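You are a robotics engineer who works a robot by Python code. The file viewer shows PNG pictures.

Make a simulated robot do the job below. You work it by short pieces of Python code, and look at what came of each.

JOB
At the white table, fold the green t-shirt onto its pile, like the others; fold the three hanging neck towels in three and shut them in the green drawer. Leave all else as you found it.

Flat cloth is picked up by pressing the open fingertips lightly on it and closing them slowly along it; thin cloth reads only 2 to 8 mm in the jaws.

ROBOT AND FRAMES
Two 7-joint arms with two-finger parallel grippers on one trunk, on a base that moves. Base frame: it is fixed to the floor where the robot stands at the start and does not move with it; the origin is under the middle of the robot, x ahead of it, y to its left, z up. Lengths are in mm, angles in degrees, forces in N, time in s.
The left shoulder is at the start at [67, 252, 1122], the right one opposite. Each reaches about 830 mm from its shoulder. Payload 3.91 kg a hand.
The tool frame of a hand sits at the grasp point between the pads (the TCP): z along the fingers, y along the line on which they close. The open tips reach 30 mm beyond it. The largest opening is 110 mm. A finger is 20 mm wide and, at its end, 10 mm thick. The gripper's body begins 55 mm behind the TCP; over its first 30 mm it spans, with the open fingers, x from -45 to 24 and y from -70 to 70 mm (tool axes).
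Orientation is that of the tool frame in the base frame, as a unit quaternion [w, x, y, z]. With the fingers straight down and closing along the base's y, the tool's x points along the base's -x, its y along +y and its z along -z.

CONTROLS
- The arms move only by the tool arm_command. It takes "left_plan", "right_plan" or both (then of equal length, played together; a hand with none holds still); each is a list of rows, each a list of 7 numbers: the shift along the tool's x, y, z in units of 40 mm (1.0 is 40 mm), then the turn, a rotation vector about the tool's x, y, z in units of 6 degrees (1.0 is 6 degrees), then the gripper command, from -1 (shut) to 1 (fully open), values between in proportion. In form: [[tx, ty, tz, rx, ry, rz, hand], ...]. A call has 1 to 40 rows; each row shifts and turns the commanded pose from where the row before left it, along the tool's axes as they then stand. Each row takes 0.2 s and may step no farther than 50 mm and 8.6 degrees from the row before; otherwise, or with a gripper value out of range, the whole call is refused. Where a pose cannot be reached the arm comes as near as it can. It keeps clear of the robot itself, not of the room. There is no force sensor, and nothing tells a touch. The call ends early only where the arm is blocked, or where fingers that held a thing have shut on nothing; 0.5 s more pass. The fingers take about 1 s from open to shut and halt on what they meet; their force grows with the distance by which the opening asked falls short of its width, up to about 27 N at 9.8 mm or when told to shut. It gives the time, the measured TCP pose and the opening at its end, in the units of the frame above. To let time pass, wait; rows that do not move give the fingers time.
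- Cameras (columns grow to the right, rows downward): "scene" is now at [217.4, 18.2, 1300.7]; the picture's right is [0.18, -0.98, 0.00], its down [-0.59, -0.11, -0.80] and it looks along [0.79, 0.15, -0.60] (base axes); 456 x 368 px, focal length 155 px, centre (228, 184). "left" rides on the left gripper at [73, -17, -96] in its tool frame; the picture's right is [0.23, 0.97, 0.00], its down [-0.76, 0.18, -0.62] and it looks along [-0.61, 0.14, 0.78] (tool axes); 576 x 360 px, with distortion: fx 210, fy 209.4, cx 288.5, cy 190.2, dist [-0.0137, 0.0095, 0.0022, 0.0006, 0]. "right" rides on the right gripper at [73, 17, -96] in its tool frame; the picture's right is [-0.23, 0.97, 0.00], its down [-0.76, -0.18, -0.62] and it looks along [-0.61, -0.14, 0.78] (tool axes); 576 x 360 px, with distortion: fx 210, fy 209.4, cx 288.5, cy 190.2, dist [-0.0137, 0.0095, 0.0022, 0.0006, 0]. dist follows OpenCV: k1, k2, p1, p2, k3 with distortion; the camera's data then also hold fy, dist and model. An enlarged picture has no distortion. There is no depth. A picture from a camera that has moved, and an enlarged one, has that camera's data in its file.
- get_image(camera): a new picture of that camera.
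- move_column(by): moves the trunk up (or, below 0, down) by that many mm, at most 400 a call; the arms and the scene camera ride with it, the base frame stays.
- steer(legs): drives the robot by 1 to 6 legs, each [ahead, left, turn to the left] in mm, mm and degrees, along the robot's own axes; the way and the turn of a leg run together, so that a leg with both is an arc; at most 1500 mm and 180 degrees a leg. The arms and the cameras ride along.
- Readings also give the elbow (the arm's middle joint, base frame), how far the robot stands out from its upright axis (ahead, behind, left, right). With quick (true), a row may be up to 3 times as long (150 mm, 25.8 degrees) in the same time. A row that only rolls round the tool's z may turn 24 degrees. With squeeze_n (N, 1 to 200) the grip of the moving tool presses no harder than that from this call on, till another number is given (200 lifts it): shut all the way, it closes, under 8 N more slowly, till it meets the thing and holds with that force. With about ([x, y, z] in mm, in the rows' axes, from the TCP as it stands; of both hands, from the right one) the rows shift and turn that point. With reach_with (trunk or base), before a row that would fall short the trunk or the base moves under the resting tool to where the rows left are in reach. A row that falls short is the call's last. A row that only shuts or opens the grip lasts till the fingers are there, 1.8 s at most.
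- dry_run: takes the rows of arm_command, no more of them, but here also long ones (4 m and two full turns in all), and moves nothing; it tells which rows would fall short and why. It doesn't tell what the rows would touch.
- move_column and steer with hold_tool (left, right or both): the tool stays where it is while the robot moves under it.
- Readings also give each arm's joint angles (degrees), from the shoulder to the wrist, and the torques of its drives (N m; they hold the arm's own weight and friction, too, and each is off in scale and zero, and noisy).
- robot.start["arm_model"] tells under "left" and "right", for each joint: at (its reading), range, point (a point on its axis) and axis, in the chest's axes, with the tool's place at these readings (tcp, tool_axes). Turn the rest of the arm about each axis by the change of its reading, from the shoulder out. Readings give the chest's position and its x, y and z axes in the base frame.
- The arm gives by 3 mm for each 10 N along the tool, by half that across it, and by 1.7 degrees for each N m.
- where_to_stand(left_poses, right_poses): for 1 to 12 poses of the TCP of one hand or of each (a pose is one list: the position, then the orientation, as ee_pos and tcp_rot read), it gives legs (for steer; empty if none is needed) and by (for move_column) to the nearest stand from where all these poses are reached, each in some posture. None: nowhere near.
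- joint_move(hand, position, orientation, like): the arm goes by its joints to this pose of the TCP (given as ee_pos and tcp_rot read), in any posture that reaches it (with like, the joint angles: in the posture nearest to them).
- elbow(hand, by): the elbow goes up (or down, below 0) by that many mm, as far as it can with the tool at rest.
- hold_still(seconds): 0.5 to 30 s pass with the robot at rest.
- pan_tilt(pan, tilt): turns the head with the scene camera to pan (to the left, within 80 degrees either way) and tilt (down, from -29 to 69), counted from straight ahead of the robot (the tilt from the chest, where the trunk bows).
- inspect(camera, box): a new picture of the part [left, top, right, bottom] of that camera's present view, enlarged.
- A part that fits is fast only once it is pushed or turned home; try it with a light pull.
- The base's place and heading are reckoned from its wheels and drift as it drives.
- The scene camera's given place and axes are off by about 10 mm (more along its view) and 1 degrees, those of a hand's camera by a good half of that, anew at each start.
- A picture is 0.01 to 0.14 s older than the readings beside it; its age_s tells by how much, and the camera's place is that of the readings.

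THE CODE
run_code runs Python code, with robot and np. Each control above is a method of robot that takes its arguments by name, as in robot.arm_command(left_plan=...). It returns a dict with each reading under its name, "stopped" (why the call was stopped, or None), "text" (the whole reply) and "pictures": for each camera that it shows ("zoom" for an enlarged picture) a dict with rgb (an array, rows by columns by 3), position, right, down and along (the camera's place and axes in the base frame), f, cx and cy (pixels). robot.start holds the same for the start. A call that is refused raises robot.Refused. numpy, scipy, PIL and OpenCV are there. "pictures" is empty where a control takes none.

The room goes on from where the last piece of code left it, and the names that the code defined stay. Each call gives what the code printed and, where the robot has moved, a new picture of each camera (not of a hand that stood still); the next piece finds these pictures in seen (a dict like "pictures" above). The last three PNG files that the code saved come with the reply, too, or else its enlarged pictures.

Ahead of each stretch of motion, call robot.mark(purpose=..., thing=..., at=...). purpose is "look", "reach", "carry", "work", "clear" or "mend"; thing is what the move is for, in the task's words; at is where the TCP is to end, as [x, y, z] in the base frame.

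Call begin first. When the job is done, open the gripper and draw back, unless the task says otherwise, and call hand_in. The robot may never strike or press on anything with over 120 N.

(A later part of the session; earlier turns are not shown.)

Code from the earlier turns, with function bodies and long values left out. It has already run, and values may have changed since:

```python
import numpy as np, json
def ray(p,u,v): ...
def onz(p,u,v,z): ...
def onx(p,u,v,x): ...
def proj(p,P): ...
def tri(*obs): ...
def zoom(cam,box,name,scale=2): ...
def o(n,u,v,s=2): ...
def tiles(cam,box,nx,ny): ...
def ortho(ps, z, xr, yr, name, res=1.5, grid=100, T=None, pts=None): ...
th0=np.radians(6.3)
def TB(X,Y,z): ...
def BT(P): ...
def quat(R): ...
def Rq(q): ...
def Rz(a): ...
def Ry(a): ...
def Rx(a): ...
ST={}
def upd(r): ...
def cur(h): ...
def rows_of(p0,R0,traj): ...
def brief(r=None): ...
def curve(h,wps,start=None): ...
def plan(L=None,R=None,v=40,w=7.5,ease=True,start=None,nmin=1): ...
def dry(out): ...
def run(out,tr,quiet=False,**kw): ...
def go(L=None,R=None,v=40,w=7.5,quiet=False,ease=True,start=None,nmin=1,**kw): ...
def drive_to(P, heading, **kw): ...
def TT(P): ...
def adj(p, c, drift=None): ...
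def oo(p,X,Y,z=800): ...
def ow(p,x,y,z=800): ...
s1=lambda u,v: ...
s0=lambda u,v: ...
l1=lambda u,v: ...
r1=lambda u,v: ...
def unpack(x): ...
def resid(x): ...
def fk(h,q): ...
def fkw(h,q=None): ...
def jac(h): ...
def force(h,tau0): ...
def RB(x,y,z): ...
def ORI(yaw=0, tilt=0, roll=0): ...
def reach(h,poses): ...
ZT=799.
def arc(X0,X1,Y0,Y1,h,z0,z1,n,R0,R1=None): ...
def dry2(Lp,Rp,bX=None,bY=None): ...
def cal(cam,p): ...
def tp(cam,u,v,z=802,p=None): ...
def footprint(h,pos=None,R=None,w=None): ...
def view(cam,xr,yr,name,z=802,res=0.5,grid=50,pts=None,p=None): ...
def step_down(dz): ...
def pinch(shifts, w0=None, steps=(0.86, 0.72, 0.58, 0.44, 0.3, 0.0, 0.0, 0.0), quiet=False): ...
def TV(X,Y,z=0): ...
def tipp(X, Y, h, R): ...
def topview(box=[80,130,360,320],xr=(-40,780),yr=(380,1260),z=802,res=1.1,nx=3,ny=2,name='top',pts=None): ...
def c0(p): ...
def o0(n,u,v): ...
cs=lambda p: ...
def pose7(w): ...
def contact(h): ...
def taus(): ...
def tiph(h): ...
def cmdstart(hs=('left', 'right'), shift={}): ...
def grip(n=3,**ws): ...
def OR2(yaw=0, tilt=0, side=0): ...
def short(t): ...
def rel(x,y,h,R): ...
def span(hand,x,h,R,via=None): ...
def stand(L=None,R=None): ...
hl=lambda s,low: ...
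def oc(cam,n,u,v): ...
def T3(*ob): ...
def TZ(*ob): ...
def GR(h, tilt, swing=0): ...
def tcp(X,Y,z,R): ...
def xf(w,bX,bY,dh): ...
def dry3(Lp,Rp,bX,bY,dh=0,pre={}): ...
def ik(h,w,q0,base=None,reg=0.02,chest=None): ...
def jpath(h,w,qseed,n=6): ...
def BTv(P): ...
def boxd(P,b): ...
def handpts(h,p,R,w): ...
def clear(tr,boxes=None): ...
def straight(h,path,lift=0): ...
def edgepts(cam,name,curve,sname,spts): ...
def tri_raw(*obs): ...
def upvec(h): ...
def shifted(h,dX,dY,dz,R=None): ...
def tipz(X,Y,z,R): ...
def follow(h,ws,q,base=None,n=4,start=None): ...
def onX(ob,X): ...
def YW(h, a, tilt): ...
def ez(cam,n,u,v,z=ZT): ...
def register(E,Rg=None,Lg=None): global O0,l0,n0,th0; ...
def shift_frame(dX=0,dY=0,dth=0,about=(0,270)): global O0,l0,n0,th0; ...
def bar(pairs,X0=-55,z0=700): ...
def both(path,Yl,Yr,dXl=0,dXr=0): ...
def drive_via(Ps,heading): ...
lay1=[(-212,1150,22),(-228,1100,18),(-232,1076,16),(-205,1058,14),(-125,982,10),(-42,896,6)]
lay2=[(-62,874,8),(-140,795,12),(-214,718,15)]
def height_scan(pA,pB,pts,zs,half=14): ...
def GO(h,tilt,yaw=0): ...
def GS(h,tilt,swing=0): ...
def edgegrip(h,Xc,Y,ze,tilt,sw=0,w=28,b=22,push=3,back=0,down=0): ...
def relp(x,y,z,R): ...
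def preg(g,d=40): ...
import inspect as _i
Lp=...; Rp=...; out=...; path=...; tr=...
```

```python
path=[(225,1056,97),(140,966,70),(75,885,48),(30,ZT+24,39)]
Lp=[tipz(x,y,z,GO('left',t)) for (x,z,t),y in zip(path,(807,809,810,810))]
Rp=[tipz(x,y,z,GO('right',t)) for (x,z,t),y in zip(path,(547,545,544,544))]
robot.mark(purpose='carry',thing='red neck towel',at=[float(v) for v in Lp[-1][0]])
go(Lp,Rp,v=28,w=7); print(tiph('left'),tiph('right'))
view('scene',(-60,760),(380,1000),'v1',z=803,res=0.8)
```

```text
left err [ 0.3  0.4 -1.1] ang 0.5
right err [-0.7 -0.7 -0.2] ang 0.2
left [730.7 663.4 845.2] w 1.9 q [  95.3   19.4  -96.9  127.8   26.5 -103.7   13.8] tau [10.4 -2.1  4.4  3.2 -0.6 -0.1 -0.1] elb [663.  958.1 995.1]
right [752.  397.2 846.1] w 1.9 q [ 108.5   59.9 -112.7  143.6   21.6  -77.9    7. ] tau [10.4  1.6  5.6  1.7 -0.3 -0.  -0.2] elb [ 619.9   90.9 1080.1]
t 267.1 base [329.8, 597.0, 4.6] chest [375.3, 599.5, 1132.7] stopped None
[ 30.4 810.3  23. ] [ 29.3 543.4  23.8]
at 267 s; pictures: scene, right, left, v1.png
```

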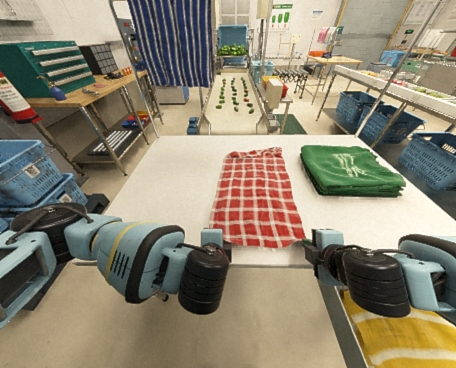

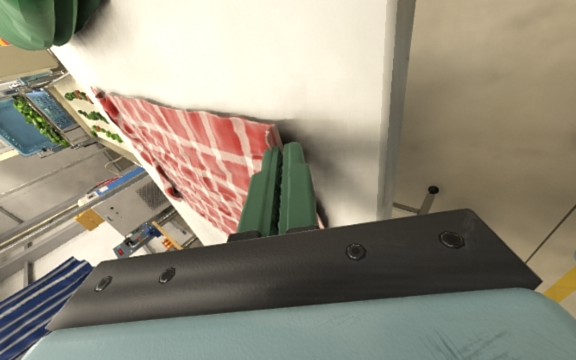

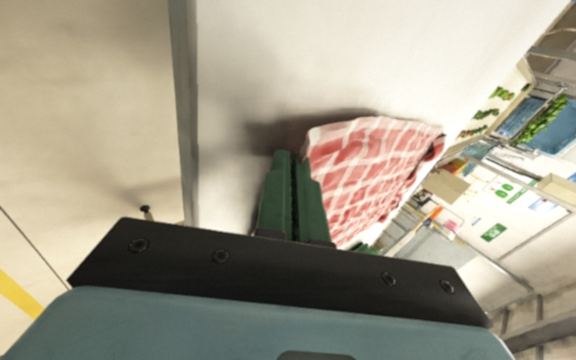

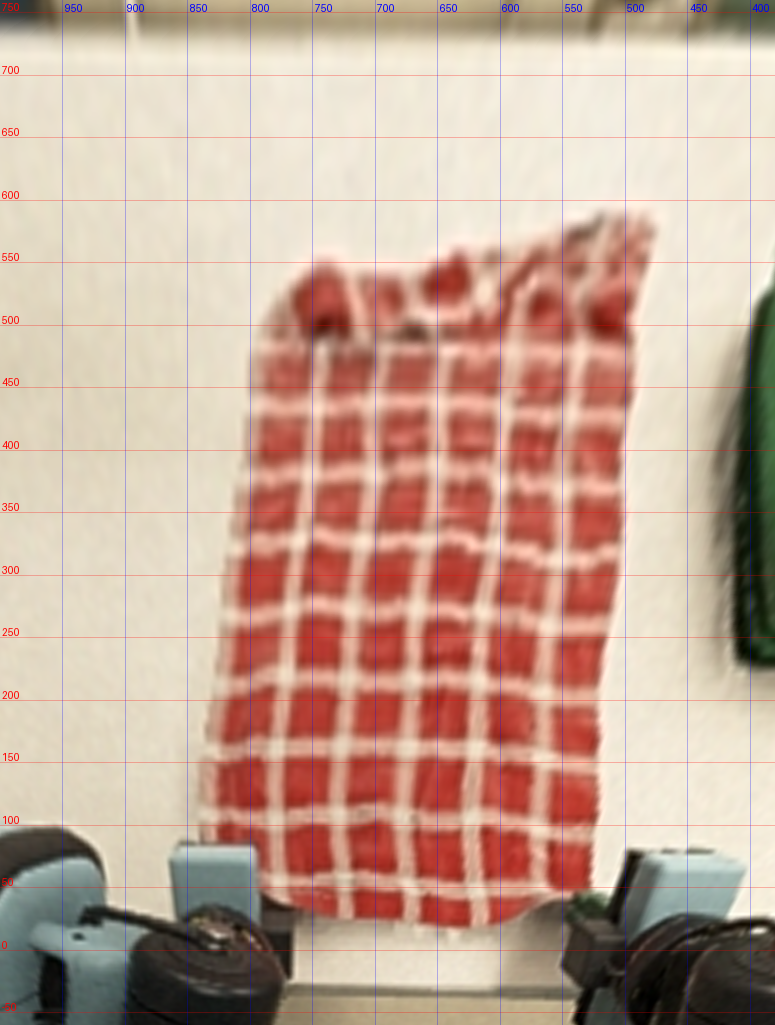

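```python
path=[(22,ZT+58,33),(45,ZT+100,24),(110,ZT+110,12)]
Lp=[tipz(x,y,z,GO('left',t))+(w,) for (x,z,t),y,w in zip(path,(810,810,808),(22,30,46))]
Rp=[tipz(x,y,z,GO('right',t))+(w,) for (x,z,t),y,w in zip(path,(544,544,544),(22,30,46))]
out,tr=plan(Lp,Rp,v=28,w=7); d=dry(out); print(d)
if d.startswith('every'):
    robot.mark(purpose='clear',thing='red neck towel',at=[float(v) for v in Lp[-1][0]])
    grip(2,left=22,right=22)
    go(Lp,Rp,v=28,w=7); print(tiph('left'),tiph('right'))
    view('left',(-60,420),(560,960),'vl',z=802,res=0.5)
    view('right',(-60,420),(400,800),'vr',z=802,res=0.5)
    view('scene',(-60,640),(400,960),'v1',z=802,res=0.7)
```

```text
right hand would fall short: row 1, 2 (row 1: joint 4 at its end (1 is at the shoulder); short by 8.0 mm and 1.0 degrees; another posture of the arm reaches the last pose; with reach_with the robot looks for a place from which the rows are in reach)
at 267 s; pictures: scene
```

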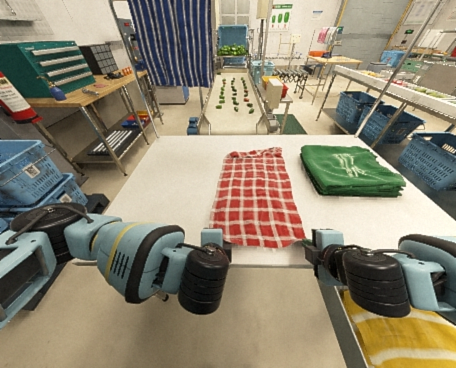

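```python
for path in ([(24,ZT+52,30),(40,ZT+90,19),(110,ZT+110,8)],[(27,ZT+52,28),(45,ZT+90,17),(110,ZT+110,6)]):
    Lp=[tipz(x,y,z,GO('left',t))+(w,) for (x,z,t),y,w in zip(path,(810,810,808),(22,30,46))]
    Rp=[tipz(x,y,z,GO('right',t))+(w,) for (x,z,t),y,w in zip(path,(544,544,544),(22,30,46))]
    out,tr=plan(Lp,Rp,v=28,w=7); d=dry(out); print(d)
    if d.startswith('every'):
        robot.mark(purpose='clear',thing='red neck towel',at=[float(v) for v in Lp[-1][0]])
        grip(2,left=22,right=22)
        go(Lp,Rp,v=28,w=7); print(tiph('left'),tiph('right'))
        view('left',(-60,420),(560,960),'vl',z=802,res=0.5)
        view('right',(-60,420),(400,800),'vr',z=802,res=0.5)
        view('scene',(-60,640),(400,960),'v1',z=802,res=0.7)
        break
```

```text
every row is in reach
left err [-0.7  1.7 -0.1] ang 0.4
right err [ 0.1  0.2 -0.1] ang 0.3
left [824.3 670.6 938.6] w 46.2 q [107.4  18.1 -77.1  98.8  73.5 -99.  -12.1] tau [14.  -1.   5.7  1.5 -0.4 -0.  -0. ] elb [ 687.1  952.  1073. ]
right [847.1 406.1 938.6] w 45.9 q [ 126.    48.9 -100.   110.8   86.8  -81.   -28.2] tau [15.4  0.3  8.6 -1.7  0.1  0.3 -0. ] elb [ 668.9  138.  1154.1]
t 270.2 base [329.7, 597.0, 4.6] chest [374.9, 599.2, 1134.4] stopped None
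[109.5 809.5 109.9] [109.9 544.2 109.9]
at 270 s; pictures: scene, right, left, vl.png, vr.png, v1.png
```

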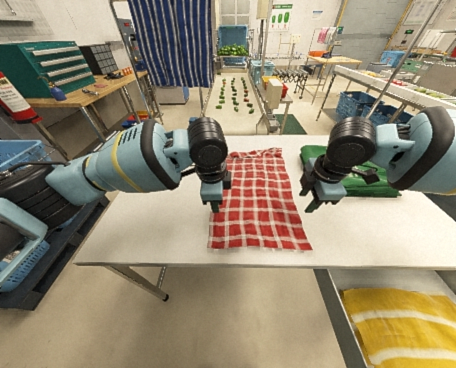

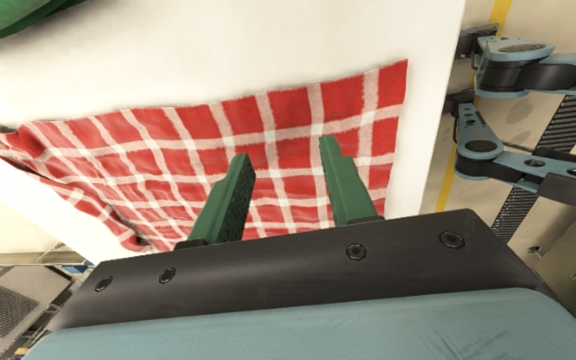

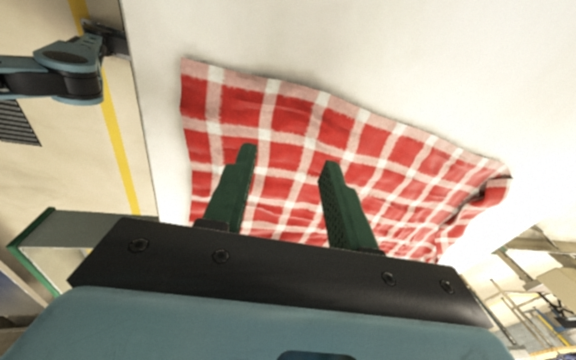

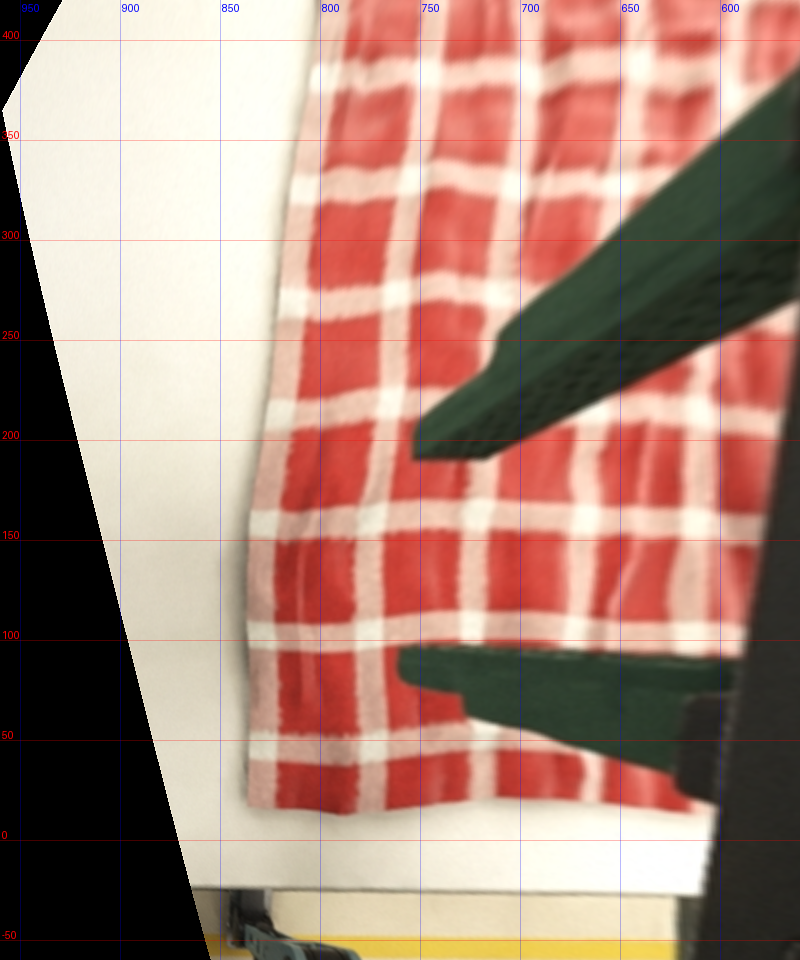

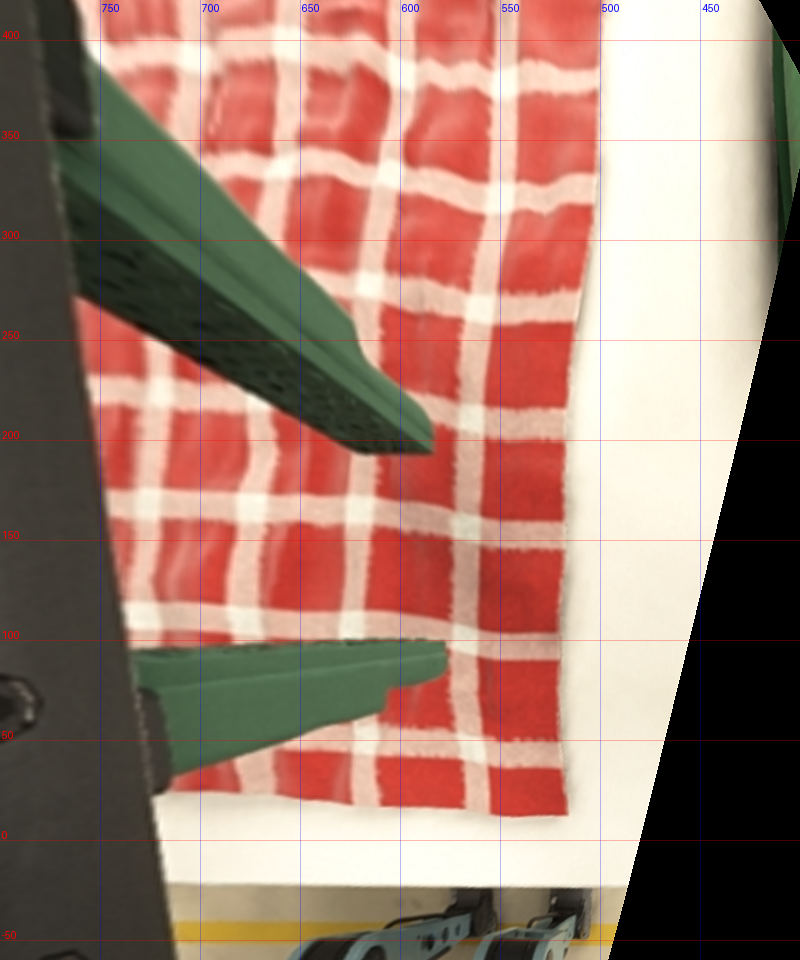

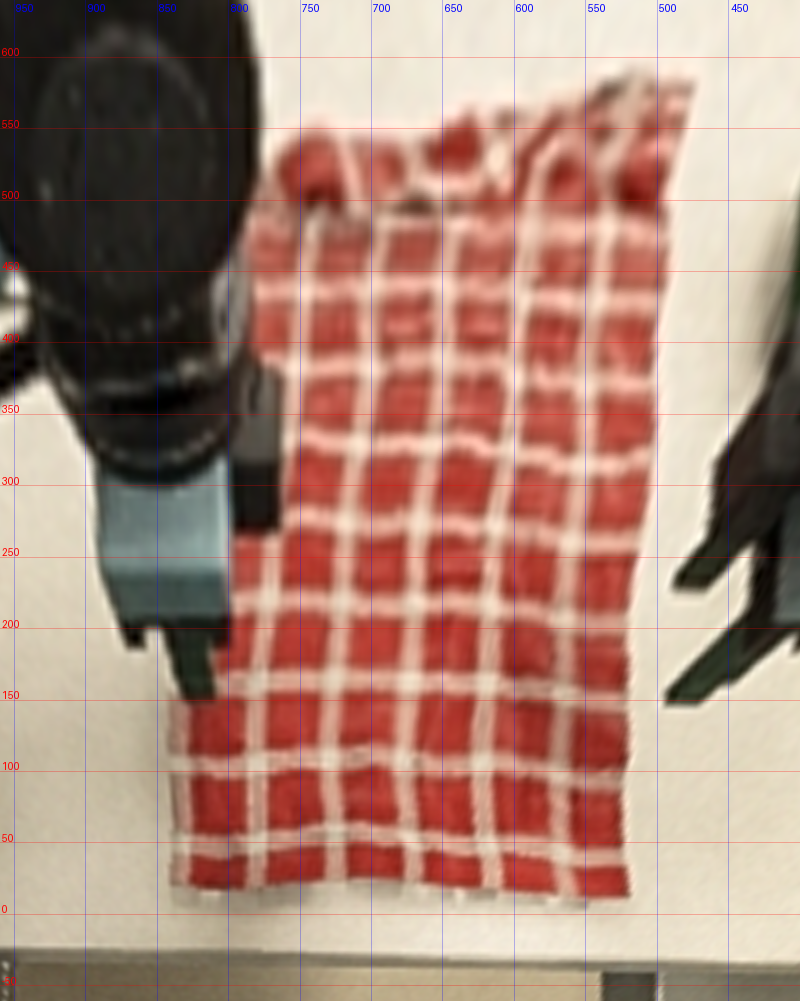

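```python
Lp=[tipp(190,803,62,GO('left',2))+(46,),tipp(207,803,26,GO('left',0))+(46,)]
Rp=[tipp(187,542,62,GO('right',2))+(46,),tipp(203,542,26,GO('right',0))+(46,)]
out,tr=plan(Lp,Rp,v=28,w=7); d=dry(out); print(d)
robot.mark(purpose='reach',thing='red neck towel',at=[float(v) for v in tipp(207,803,0,GO('left',0))[0]])
run(out,tr); t0={h:np.array(ST[h+'_joint torques']) for h in('left','right')}
go([tipp(207,803,-0.5,GO('left',0))],[tipp(203,542,-0.5,GO('right',0))],v=9)
for h in('left','right'): print(h,tiph(h),force(h,t0[h]))
```

```text
every row is in reach
left err [-0.  -0.5  0. ] ang 0.2
right err [ 0.4 -0.4  0.1] ang 0.2
left [926.2 671.9 855. ] w 46.2 q [104.    5.3 -79.4  58.8  73.2 -90.6 -37.6] tau [15.6 -1.1  4.1  3.  -0.2  0.1 -0. ] elb [ 696.8  878.9 1049.8]
right [944.4 411.6 855.1] w 45.9 q [ 116.2   33.7 -101.6   76.1   91.7  -77.4  -48. ] tau [20.   1.7  7.4 -1.5  0.   0.2 -0. ] elb [ 717.  213. 1110.]
t 271.8 base [329.7, 597.0, 4.6] chest [375.0, 599.2, 1134.3] stopped None
left err [ 0.4 -0.6  4.5] ang 0.3
right err [0.4 0.1 4.9] ang 0.5
left [926.6 671.8 833. ] w 45.9 q [102.1   4.5 -79.9  56.7  71.8 -88.6 -38.7] tau [12.1 -1.3  2.6  1.6 -0.1  0.1 -0.1] elb [ 694.9  874.1 1039.9]
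right [944.4 412.1 833.4] w 45.9 q [ 113.8   33.  -101.6   74.7   90.1  -75.5  -47.8] tau [14.   1.3  4.7  0.3  0.6  0.2  0.1] elb [ 717.9  216.9 1097.9]
t 273.1 base [329.8, 597.0, 4.6] chest [373.6, 599.6, 1134.5] stopped None
left [207.5 802.5   4. ] [-0.2  0.2  7. ]
right [203.6 542.1   4.4] [ 2.8 -1.9  9.6]
at 273 s; pictures: scene, right, left
```

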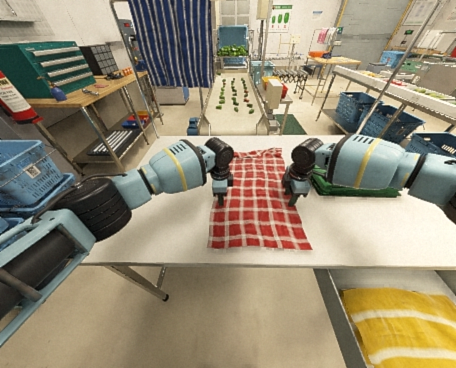

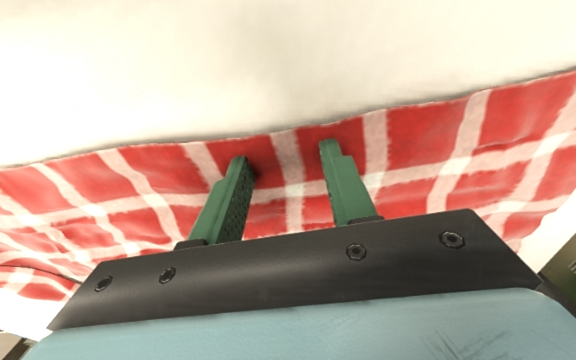

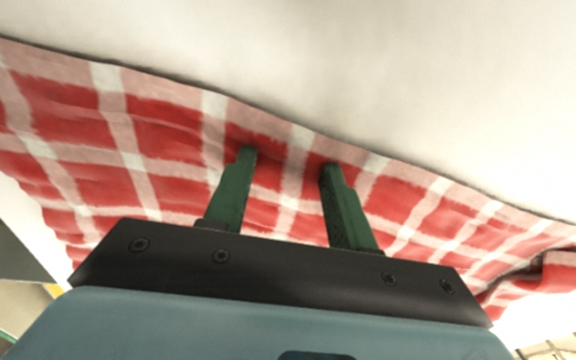

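```python
pinch({'left':TV(0,0,0),'right':TV(0,0,0)})
print(tiph('left'),tiph('right'))
```

```text
left [926.5 671.9 833. ] w 5.1 q [102.    4.6 -79.7  56.7  71.9 -88.7 -38.8] tau [12.9 -1.   3.   1.7 -0.1 -0.1 -0.1] elb [ 695.   874.9 1039. ]
right [945.2 412.5 833.5] w 4.9 q [ 113.7   32.7 -101.5   74.3   90.1  -75.9  -48.2] tau [15.2  1.5  3.9 -0.8  0.4  0.2 -0.1] elb [ 718.   217.9 1098. ]
t 280.9 base [329.8, 597.0, 4.6] chest [373.8, 599.5, 1134.2] stopped None
[207.3 802.5   4. ] [204.3 542.3   4.5]
at 281 s; pictures: scene, right, left
```

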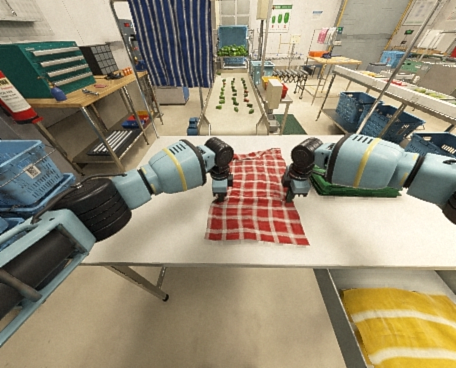

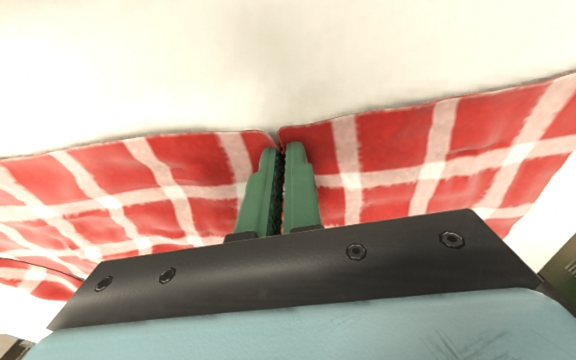

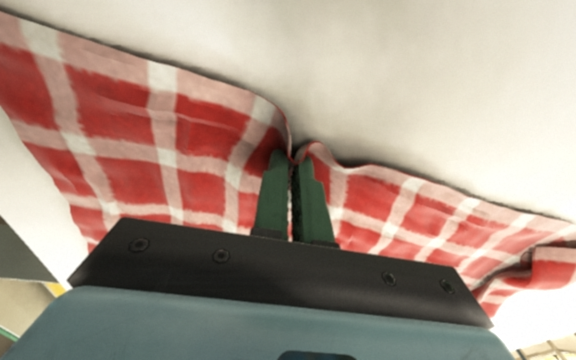

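```python
lift=[(200,870,0),(185,980,5),(140,1100,15),(90,1215,25)]
dz=20
lay1r=[(x,z+dz,t) for x,z,t in lay1]; lay2r=[(x,z+dz,t) for x,z,t in lay2]
print(lay1,lay2)
for sh in (0,50,100):
    Lp=[tipz(x,802+sh*f,z,GO('left',t)) for (x,z,t),f in zip(lift,(0,0.2,0.6,1))]
    Rp=[tipz(x,544+sh*f,z,GO('right',t)) for (x,z,t),f in zip(lift,(0,0.2,0.6,1))]
    Lq,Rq_=both(lay1r+lay2r,274+129,274-129)
    print(sh,dry3(Lq,Rq_,-680,274+105-sh,dh=0,pre={'left':Lp,'right':Rp})[:600])
```

```text
[(-212, 1150, 22), (-228, 1100, 18), (-232, 1076, 16), (-205, 1058, 14), (-125, 982, 10), (-42, 896, 6)] [(-62, 874, 8), (-140, 795, 12), (-214, 718, 15)]
0 every row is in reach
50 every row is in reach
100 every row is in reach
at 281 s; pictures: scene
```

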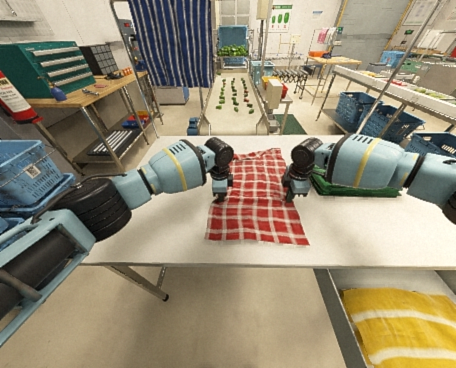

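```python
sh=50
Lp=[tipz(x,802+sh*f,z,GO('left',t)) for (x,z,t),f in zip(lift,(0,0.2,0.6,1))]
Rp=[tipz(x-d,544+sh*f,z,GO('right',t)) for (x,z,t),f,d in zip(lift,(0,0.2,0.6,1),(3,2,0,0))]
robot.mark(purpose='carry',thing='red neck towel',at=[float(v) for v in Lp[-1][0]])
go(Lp,Rp,v=30,start=cmdstart()); print(tiph('left'),tiph('right'))
```

```text
left err [2.3 1.2 1.1] ang 0.5
right err [ 0.8 -0.   0.1] ang 0.7
left [ 795.2  711.6 1243.3] w 2.4 q [ 148.1   22.8  -75.3   95.9   97.  -106.3  -14.6] tau [11.6  0.2  4.8 -3.3 -0.6  0.  -0.1] elb [ 635.1  975.  1291. ]
right [ 815.2  453.3 1242.3] w 2.2 q [ 155.8   39.6  -85.5  102.9  103.2 -100.2  -24.7] tau [13.4 -0.7  6.5 -4.4 -0.1  0.1  0. ] elb [ 643.   177.9 1294.9]
t 284.6 base [329.8, 597.0, 4.6] chest [375.5, 599.6, 1133.4] stopped None
[ 92.2 853.  417. ] [ 90.5 593.9 416. ]
at 285 s; pictures: scene, right, left
```

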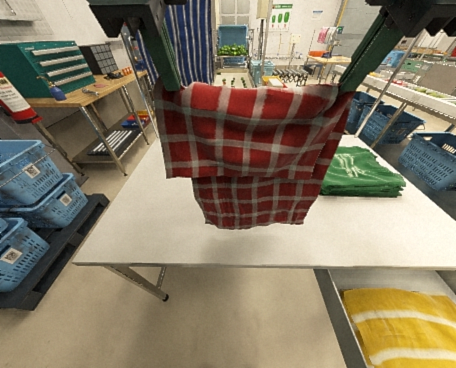

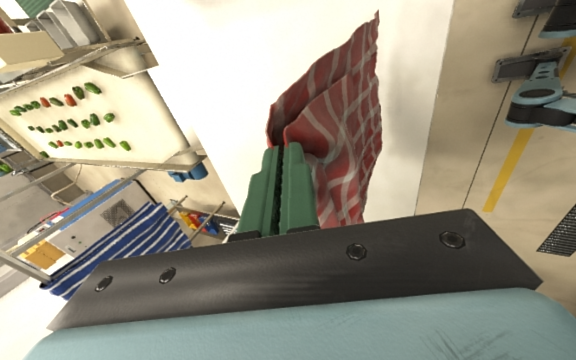

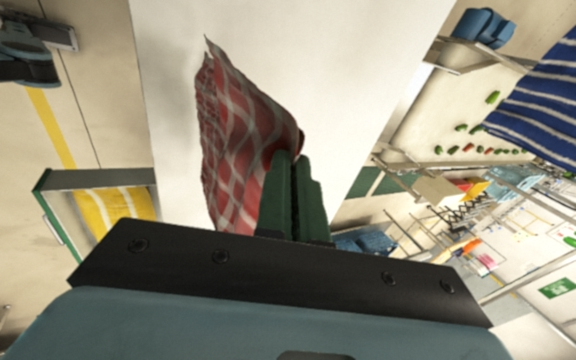

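```python
robot.mark(purpose='carry',thing='red neck towel',at=[float(v) for v in TB(-208,403,1243)])
drive_to(TB(-680,328,0),np.degrees(th0))
brief(); print(BT(ST['robot x, y, heading'][:2]), tiph('left'), tiph('right'))
```

```text
leg [-285.6 -450.2] 0.19242941535431513 -> [83.4, 127.6, 3.9] None
left [ 552.4  235.1 1243.1] w 2.4 q [ 148.1   22.7  -75.3   96.    97.  -106.3  -14.5] tau [11.7  0.   4.9 -3.3 -0.6  0.1 -0. ] elb [ 395.9  501.  1291.1]
right [ 570.3  -23.  1242.3] w 2.2 q [ 155.8   39.7  -85.4  103.3  102.9 -100.   -24.6] tau [13.5 -0.3  6.6 -4.7 -0.2  0.3  0.1] elb [ 394.9 -296.  1295.1]
t 289.6 base [83.4, 127.6, 3.9] chest [132.0, 127.8, 1133.3] stopped None
[-678.4  330.5] [-189.5  398.4  416.9] [-193.1  139.6  416.1]
at 290 s; pictures: scene, right, left
```

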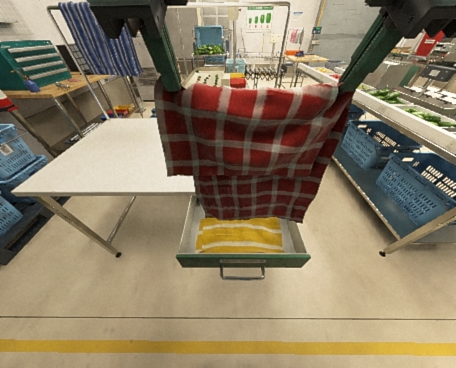

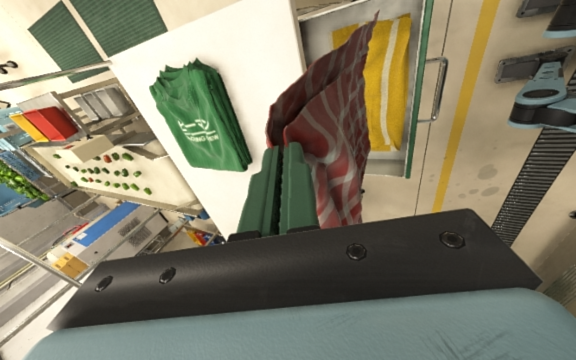

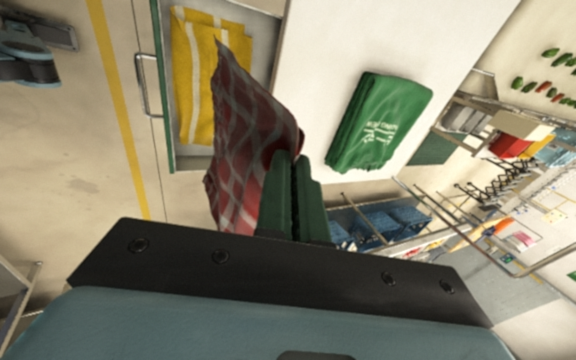

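```python
view('left',(-360,60),(0,560),'vl',z=763,res=0.55)
view('right',(-360,60),(0,560),'vr',z=763,res=0.55)
zoom('scene',[150,150,350,310],'z1')
```

```text
at 291 s; pictures: vl.png, vr.png, z1.png
```

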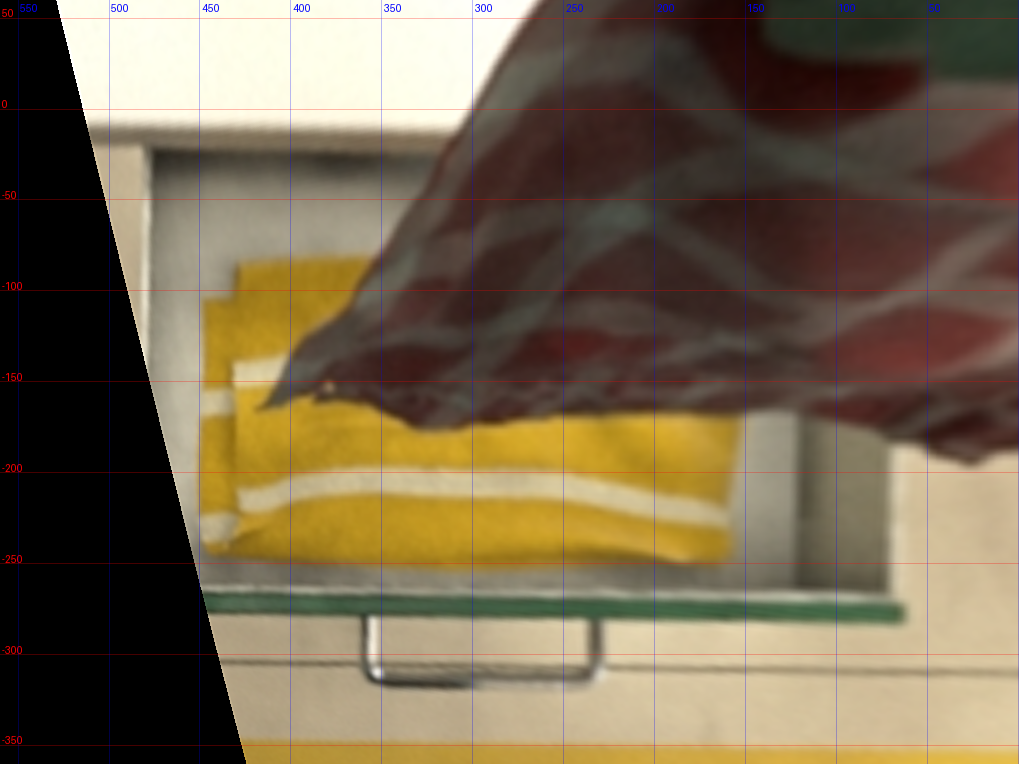

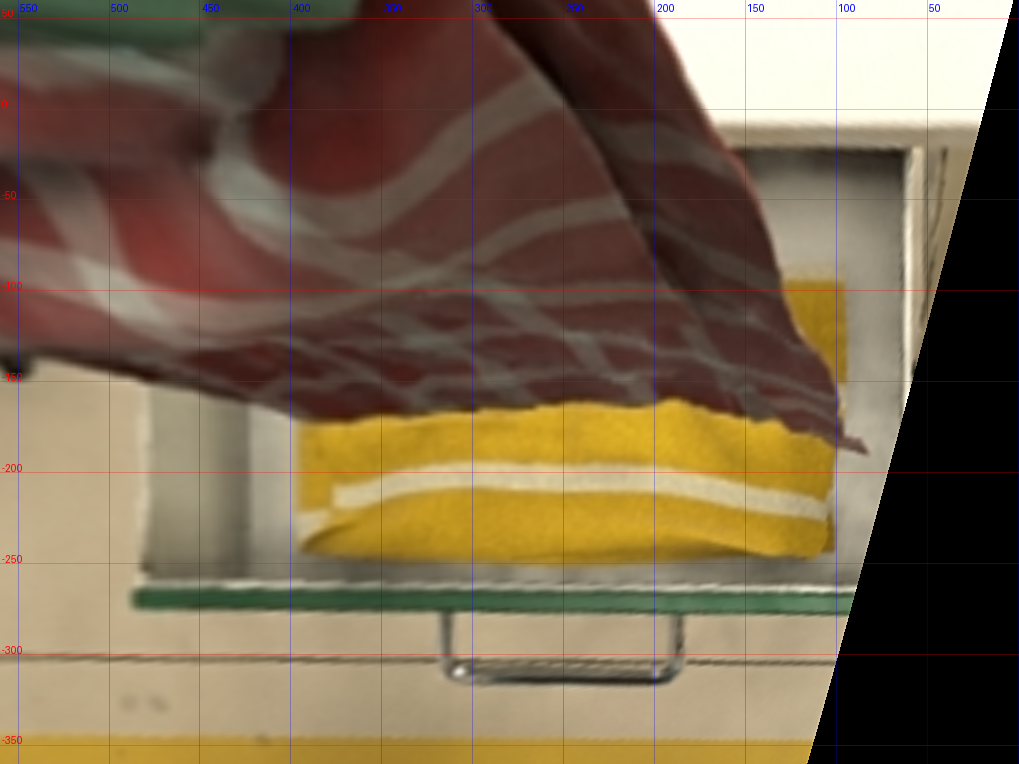

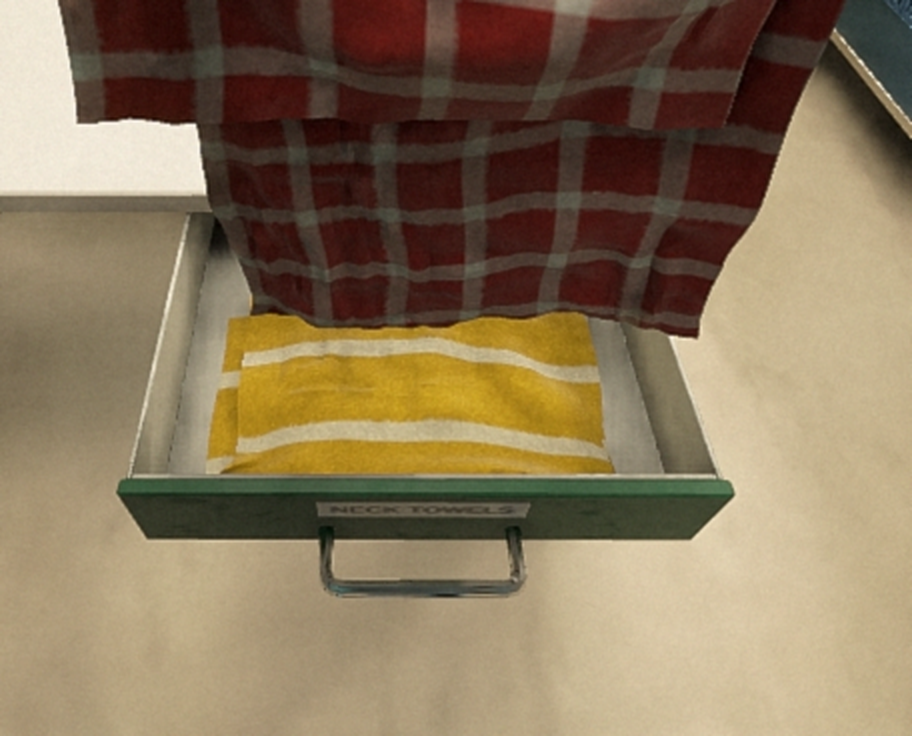

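```python
zoom('left',[150,10,330,130],'zl'); zoom('right',[280,0,460,120],'zr')
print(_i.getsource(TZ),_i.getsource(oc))
```

```text
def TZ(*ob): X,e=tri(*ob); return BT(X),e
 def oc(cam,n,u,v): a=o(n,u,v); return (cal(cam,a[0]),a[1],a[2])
at 291 s; pictures: zl.png, zr.png
```

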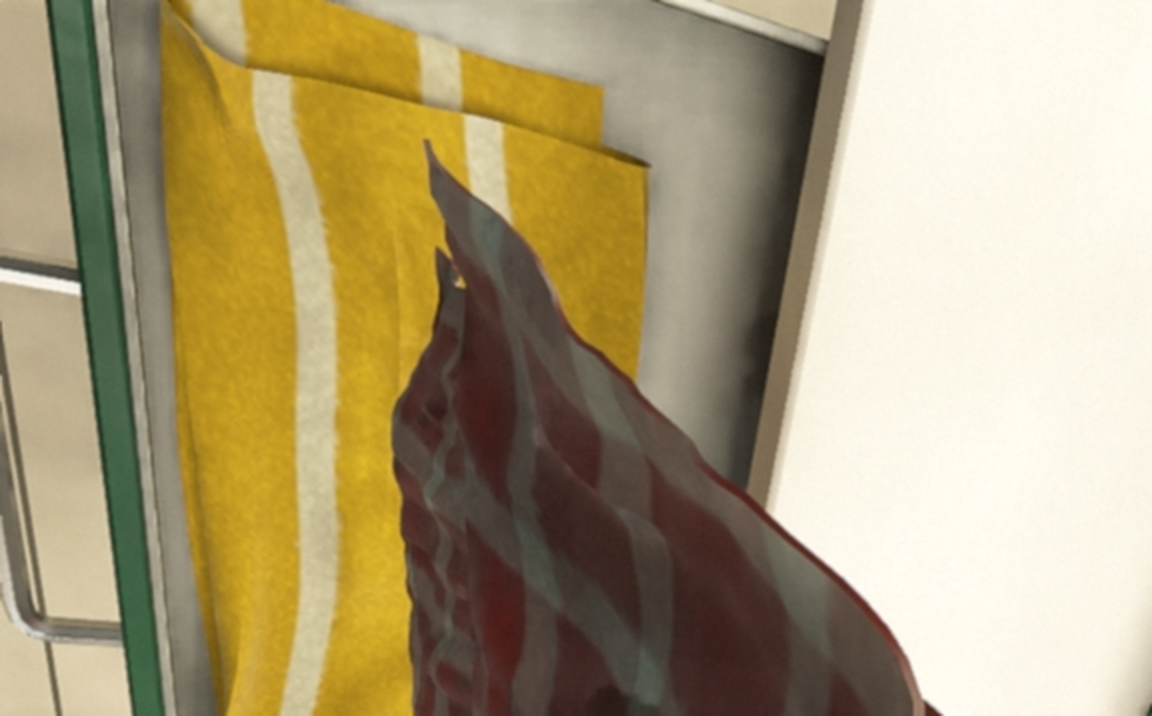

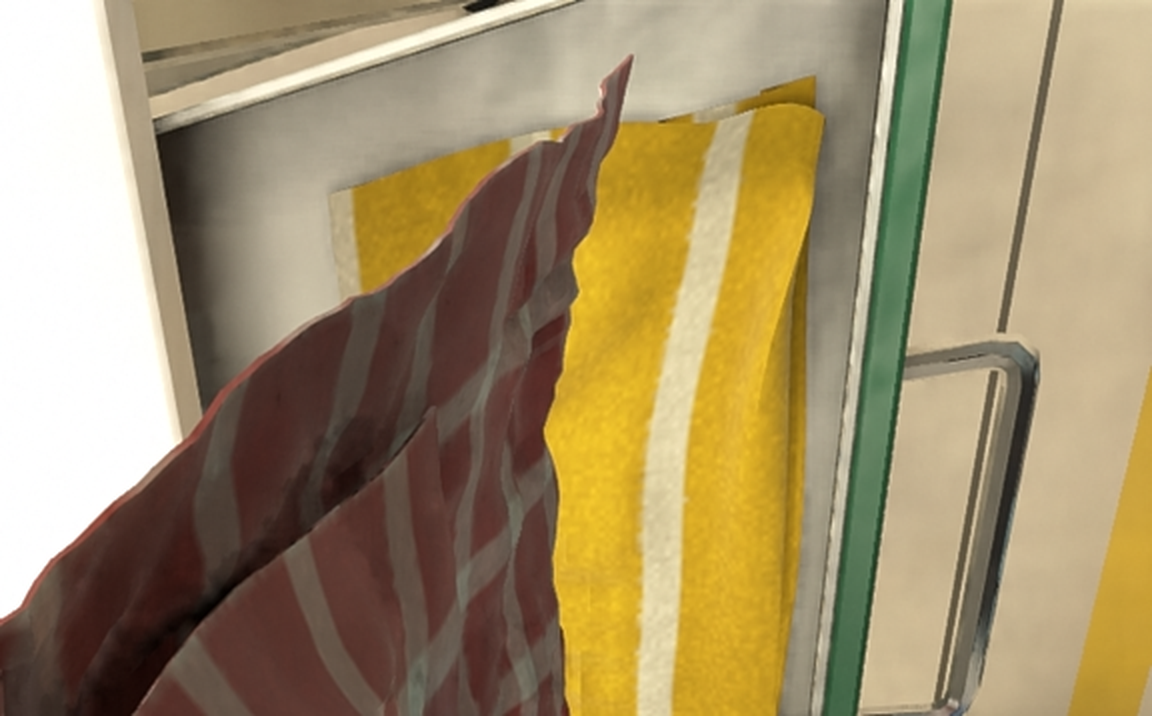

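```python
print('tailL',TZ(oc('left','zl',437,247),oc('scene','z1',253,308)))
print('tailR',TZ(oc('right','zr',632,56),oc('scene','z1',697,337)))
print('flapL',TZ(oc('left','zl',426,139),oc('scene','z1',78,122)))
print('flapR',TZ(oc('right','zr',435,408),oc('scene','z1',727,124)))
print('panel L',TZ(oc('scene','z1',118,490),oc('scene','z1',118,490.5)) if 0 else BT(ez('scene','z1',120,487,766)),'R',BT(ez('scene','z1',732,489,766)))
```

```text
tailL (array([-171.6,  397.4,  833. ]), [1.7, 1.7])
tailR (array([-199.8,   81. ,  833.2]), [0.2, 0.2])
flapL (array([-213.8,  447.5, 1057.2]), [0.7, 0.7])
flapR (array([-186.2,  124. , 1024. ]), [0.1, 0.1])
panel L [-271.3  487.3  766. ] R [-279.1   62.2  766. ]
at 291 s; pictures: none, as the robot has not moved
```

```python
zoom('scene',[140,60,370,240],'z2'); zoom('left',[220,90,380,240],'zl2'); zoom('right',[220,80,400,240],'zr2')
```

```text
at 291 s; pictures: z2.png, zl2.png, zr2.png
```

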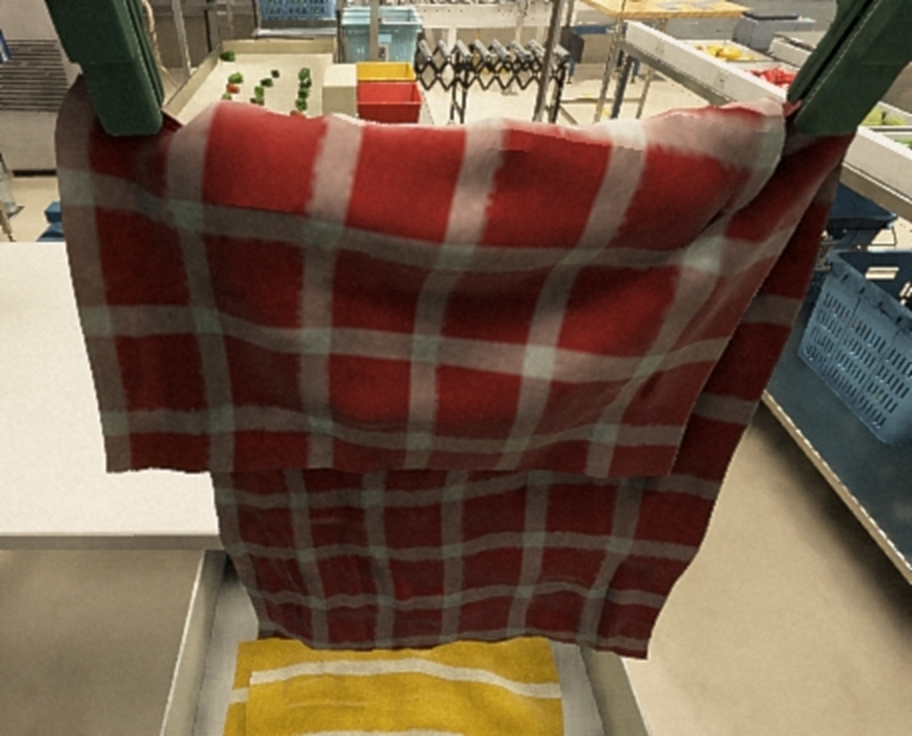

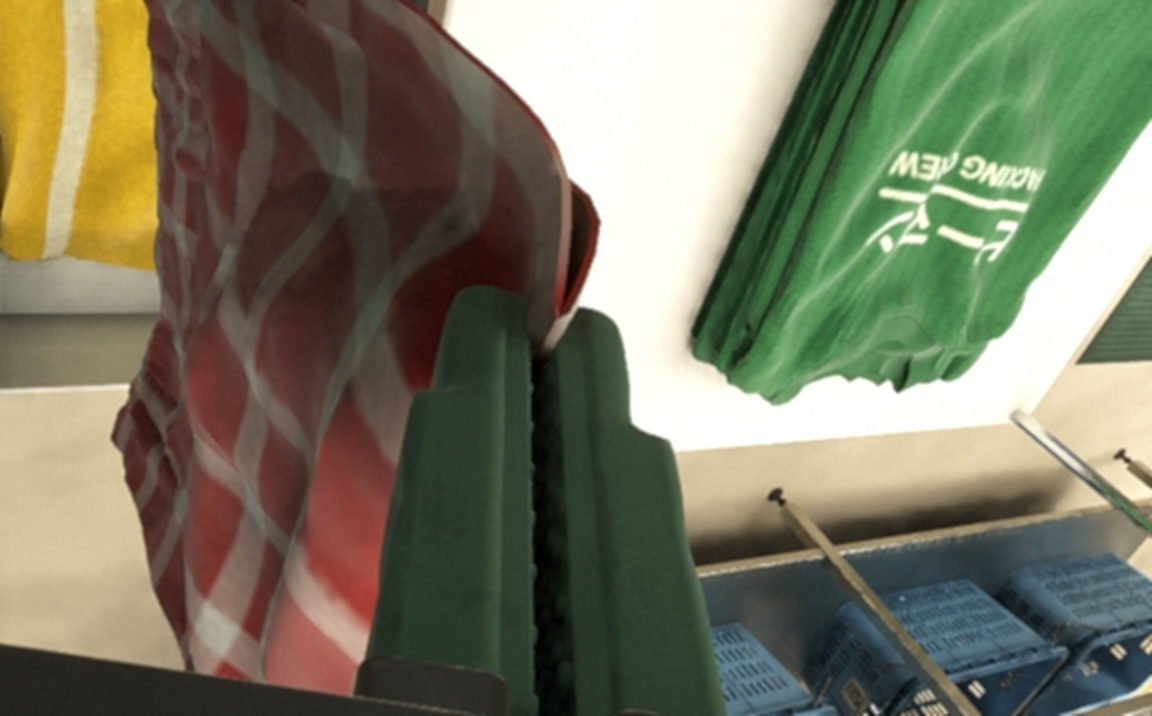

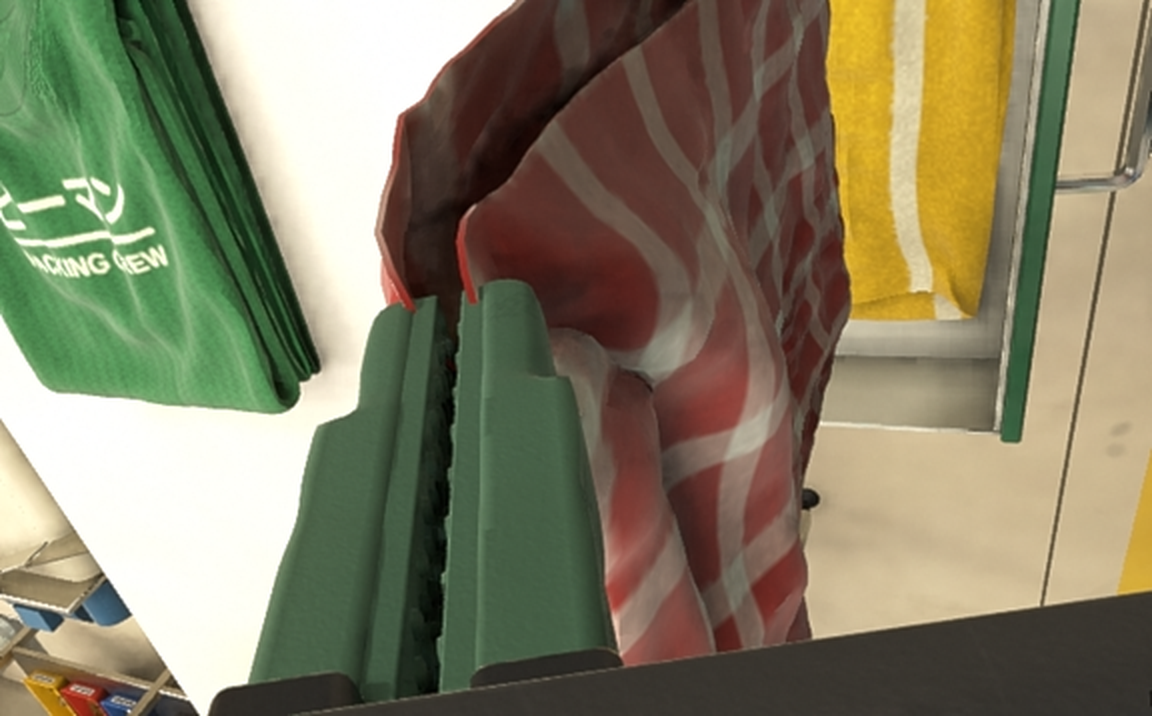

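```python
l1=[(-212,1160,22),(-224,1112,18),(-228,1087,16),(-202,1070,14),(-122,996,10),(-42,913,6)]
yc=[283,287,287,285,278,272]
Lp=[tipz(x+1,c+129,z,GO('left',t)) for (x,z,t),c in zip(l1,yc)]
Rp=[tipz(x-1,c-129,z,GO('right',t)) for (x,z,t),c in zip(l1,yc)]
out,tr=plan(Lp,Rp,v=17); d=dry(out); print(len(out['left']),d,clear(tr))
if d.startswith('every'):
    robot.mark(purpose='work',thing='red neck towel (fold in three into the green drawer)',at=[float(v) for v in Lp[-1][0]])
    run(out,tr); zoom('scene',[150,150,350,310],'z1')
```

```text
25 every row is in reach {}
left err [-0.3 -0.3 -0.7] ang 0.2
right err [-0.5  0.3  0.2] ang 0.3
left [709.2 250.5 942.1] w 2.4 q [119.4  13.8 -91.3  65.1  86.8 -86.1 -37.9] tau [16.1  0.4  4.9  0.4 -0.3  0.1 -0. ] elb [ 459.1  454.1 1131. ]
right [728.6  -6.1 943. ] w 2.2 q [124.4  26.1 -99.8  72.   93.4 -80.8 -45.2] tau [20.2  0.7  7.2 -2.1  0.2  0.1 -0.1] elb [ 485.1 -220.2 1152.9]
t 296.7 base [83.3, 127.6, 3.9] chest [132.2, 128.4, 1132.8] stopped None
at 297 s; pictures: scene, right, left, z1.png
```

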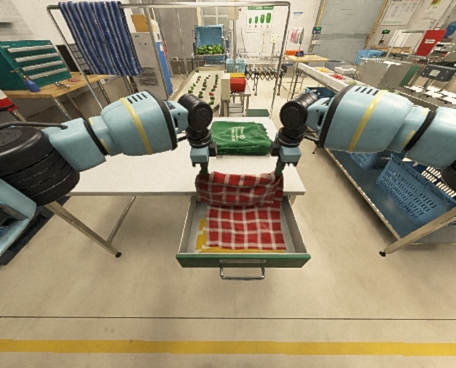

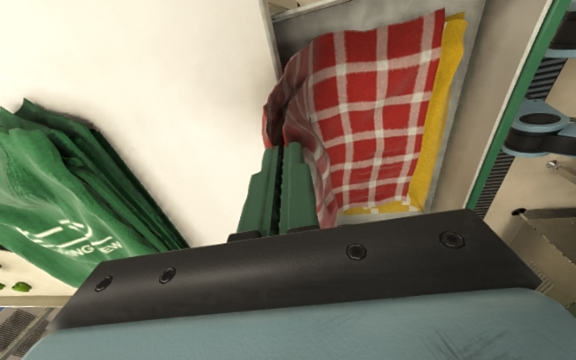

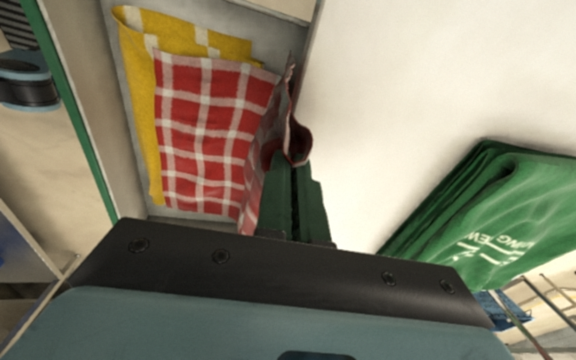

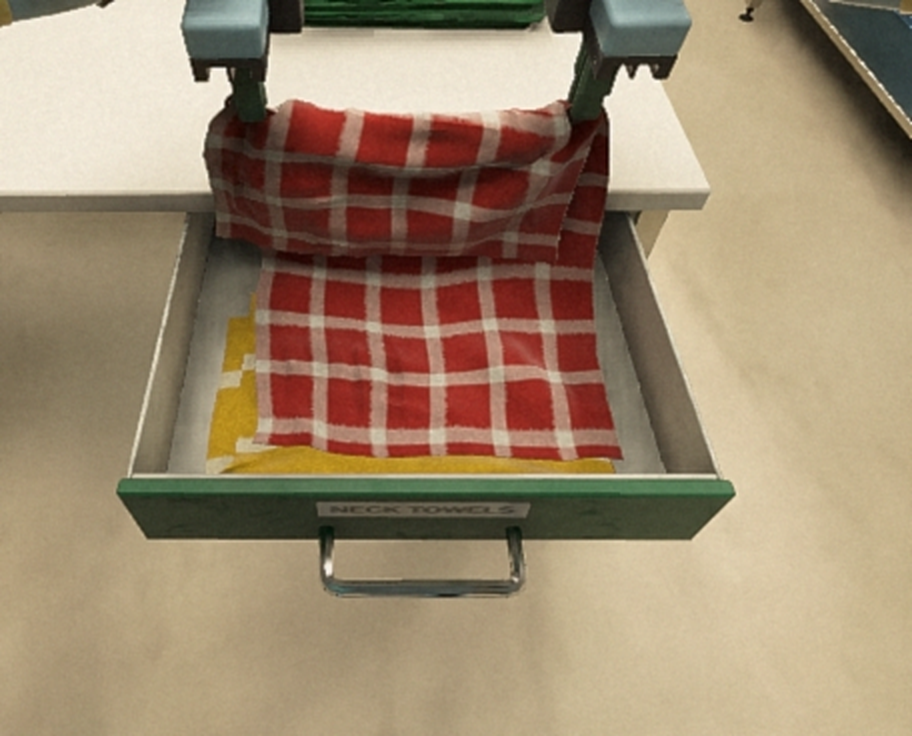

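```python
brief(); print(tiph('left'),tiph('right'))
view('left',(-300,20),(40,500),'vl',z=704,res=0.5)
view('right',(-300,20),(40,500),'vr',z=704,res=0.5)
view('scene',(-300,20),(40,500),'v1',z=704,res=0.5)
```

```text
left [709.2 250.5 942.1] w 2.4 q [119.4  13.8 -91.3  65.1  86.8 -86.1 -37.9] tau [16.1  0.4  4.9  0.4 -0.3  0.1 -0. ] elb [ 459.1  454.1 1131. ]
right [728.6  -6.1 943. ] w 2.2 q [124.4  26.1 -99.8  72.   93.4 -80.8 -45.2] tau [20.2  0.7  7.2 -2.1  0.2  0.1 -0.1] elb [ 485.1 -220.2 1152.9]
t 296.7 base [83.3, 127.6, 3.9] chest [132.2, 128.4, 1132.8] stopped None
[-41.3 400.8 113.3] [-43.3 143.4 114.2]
at 298 s; pictures: vl.png, vr.png, v1.png
```

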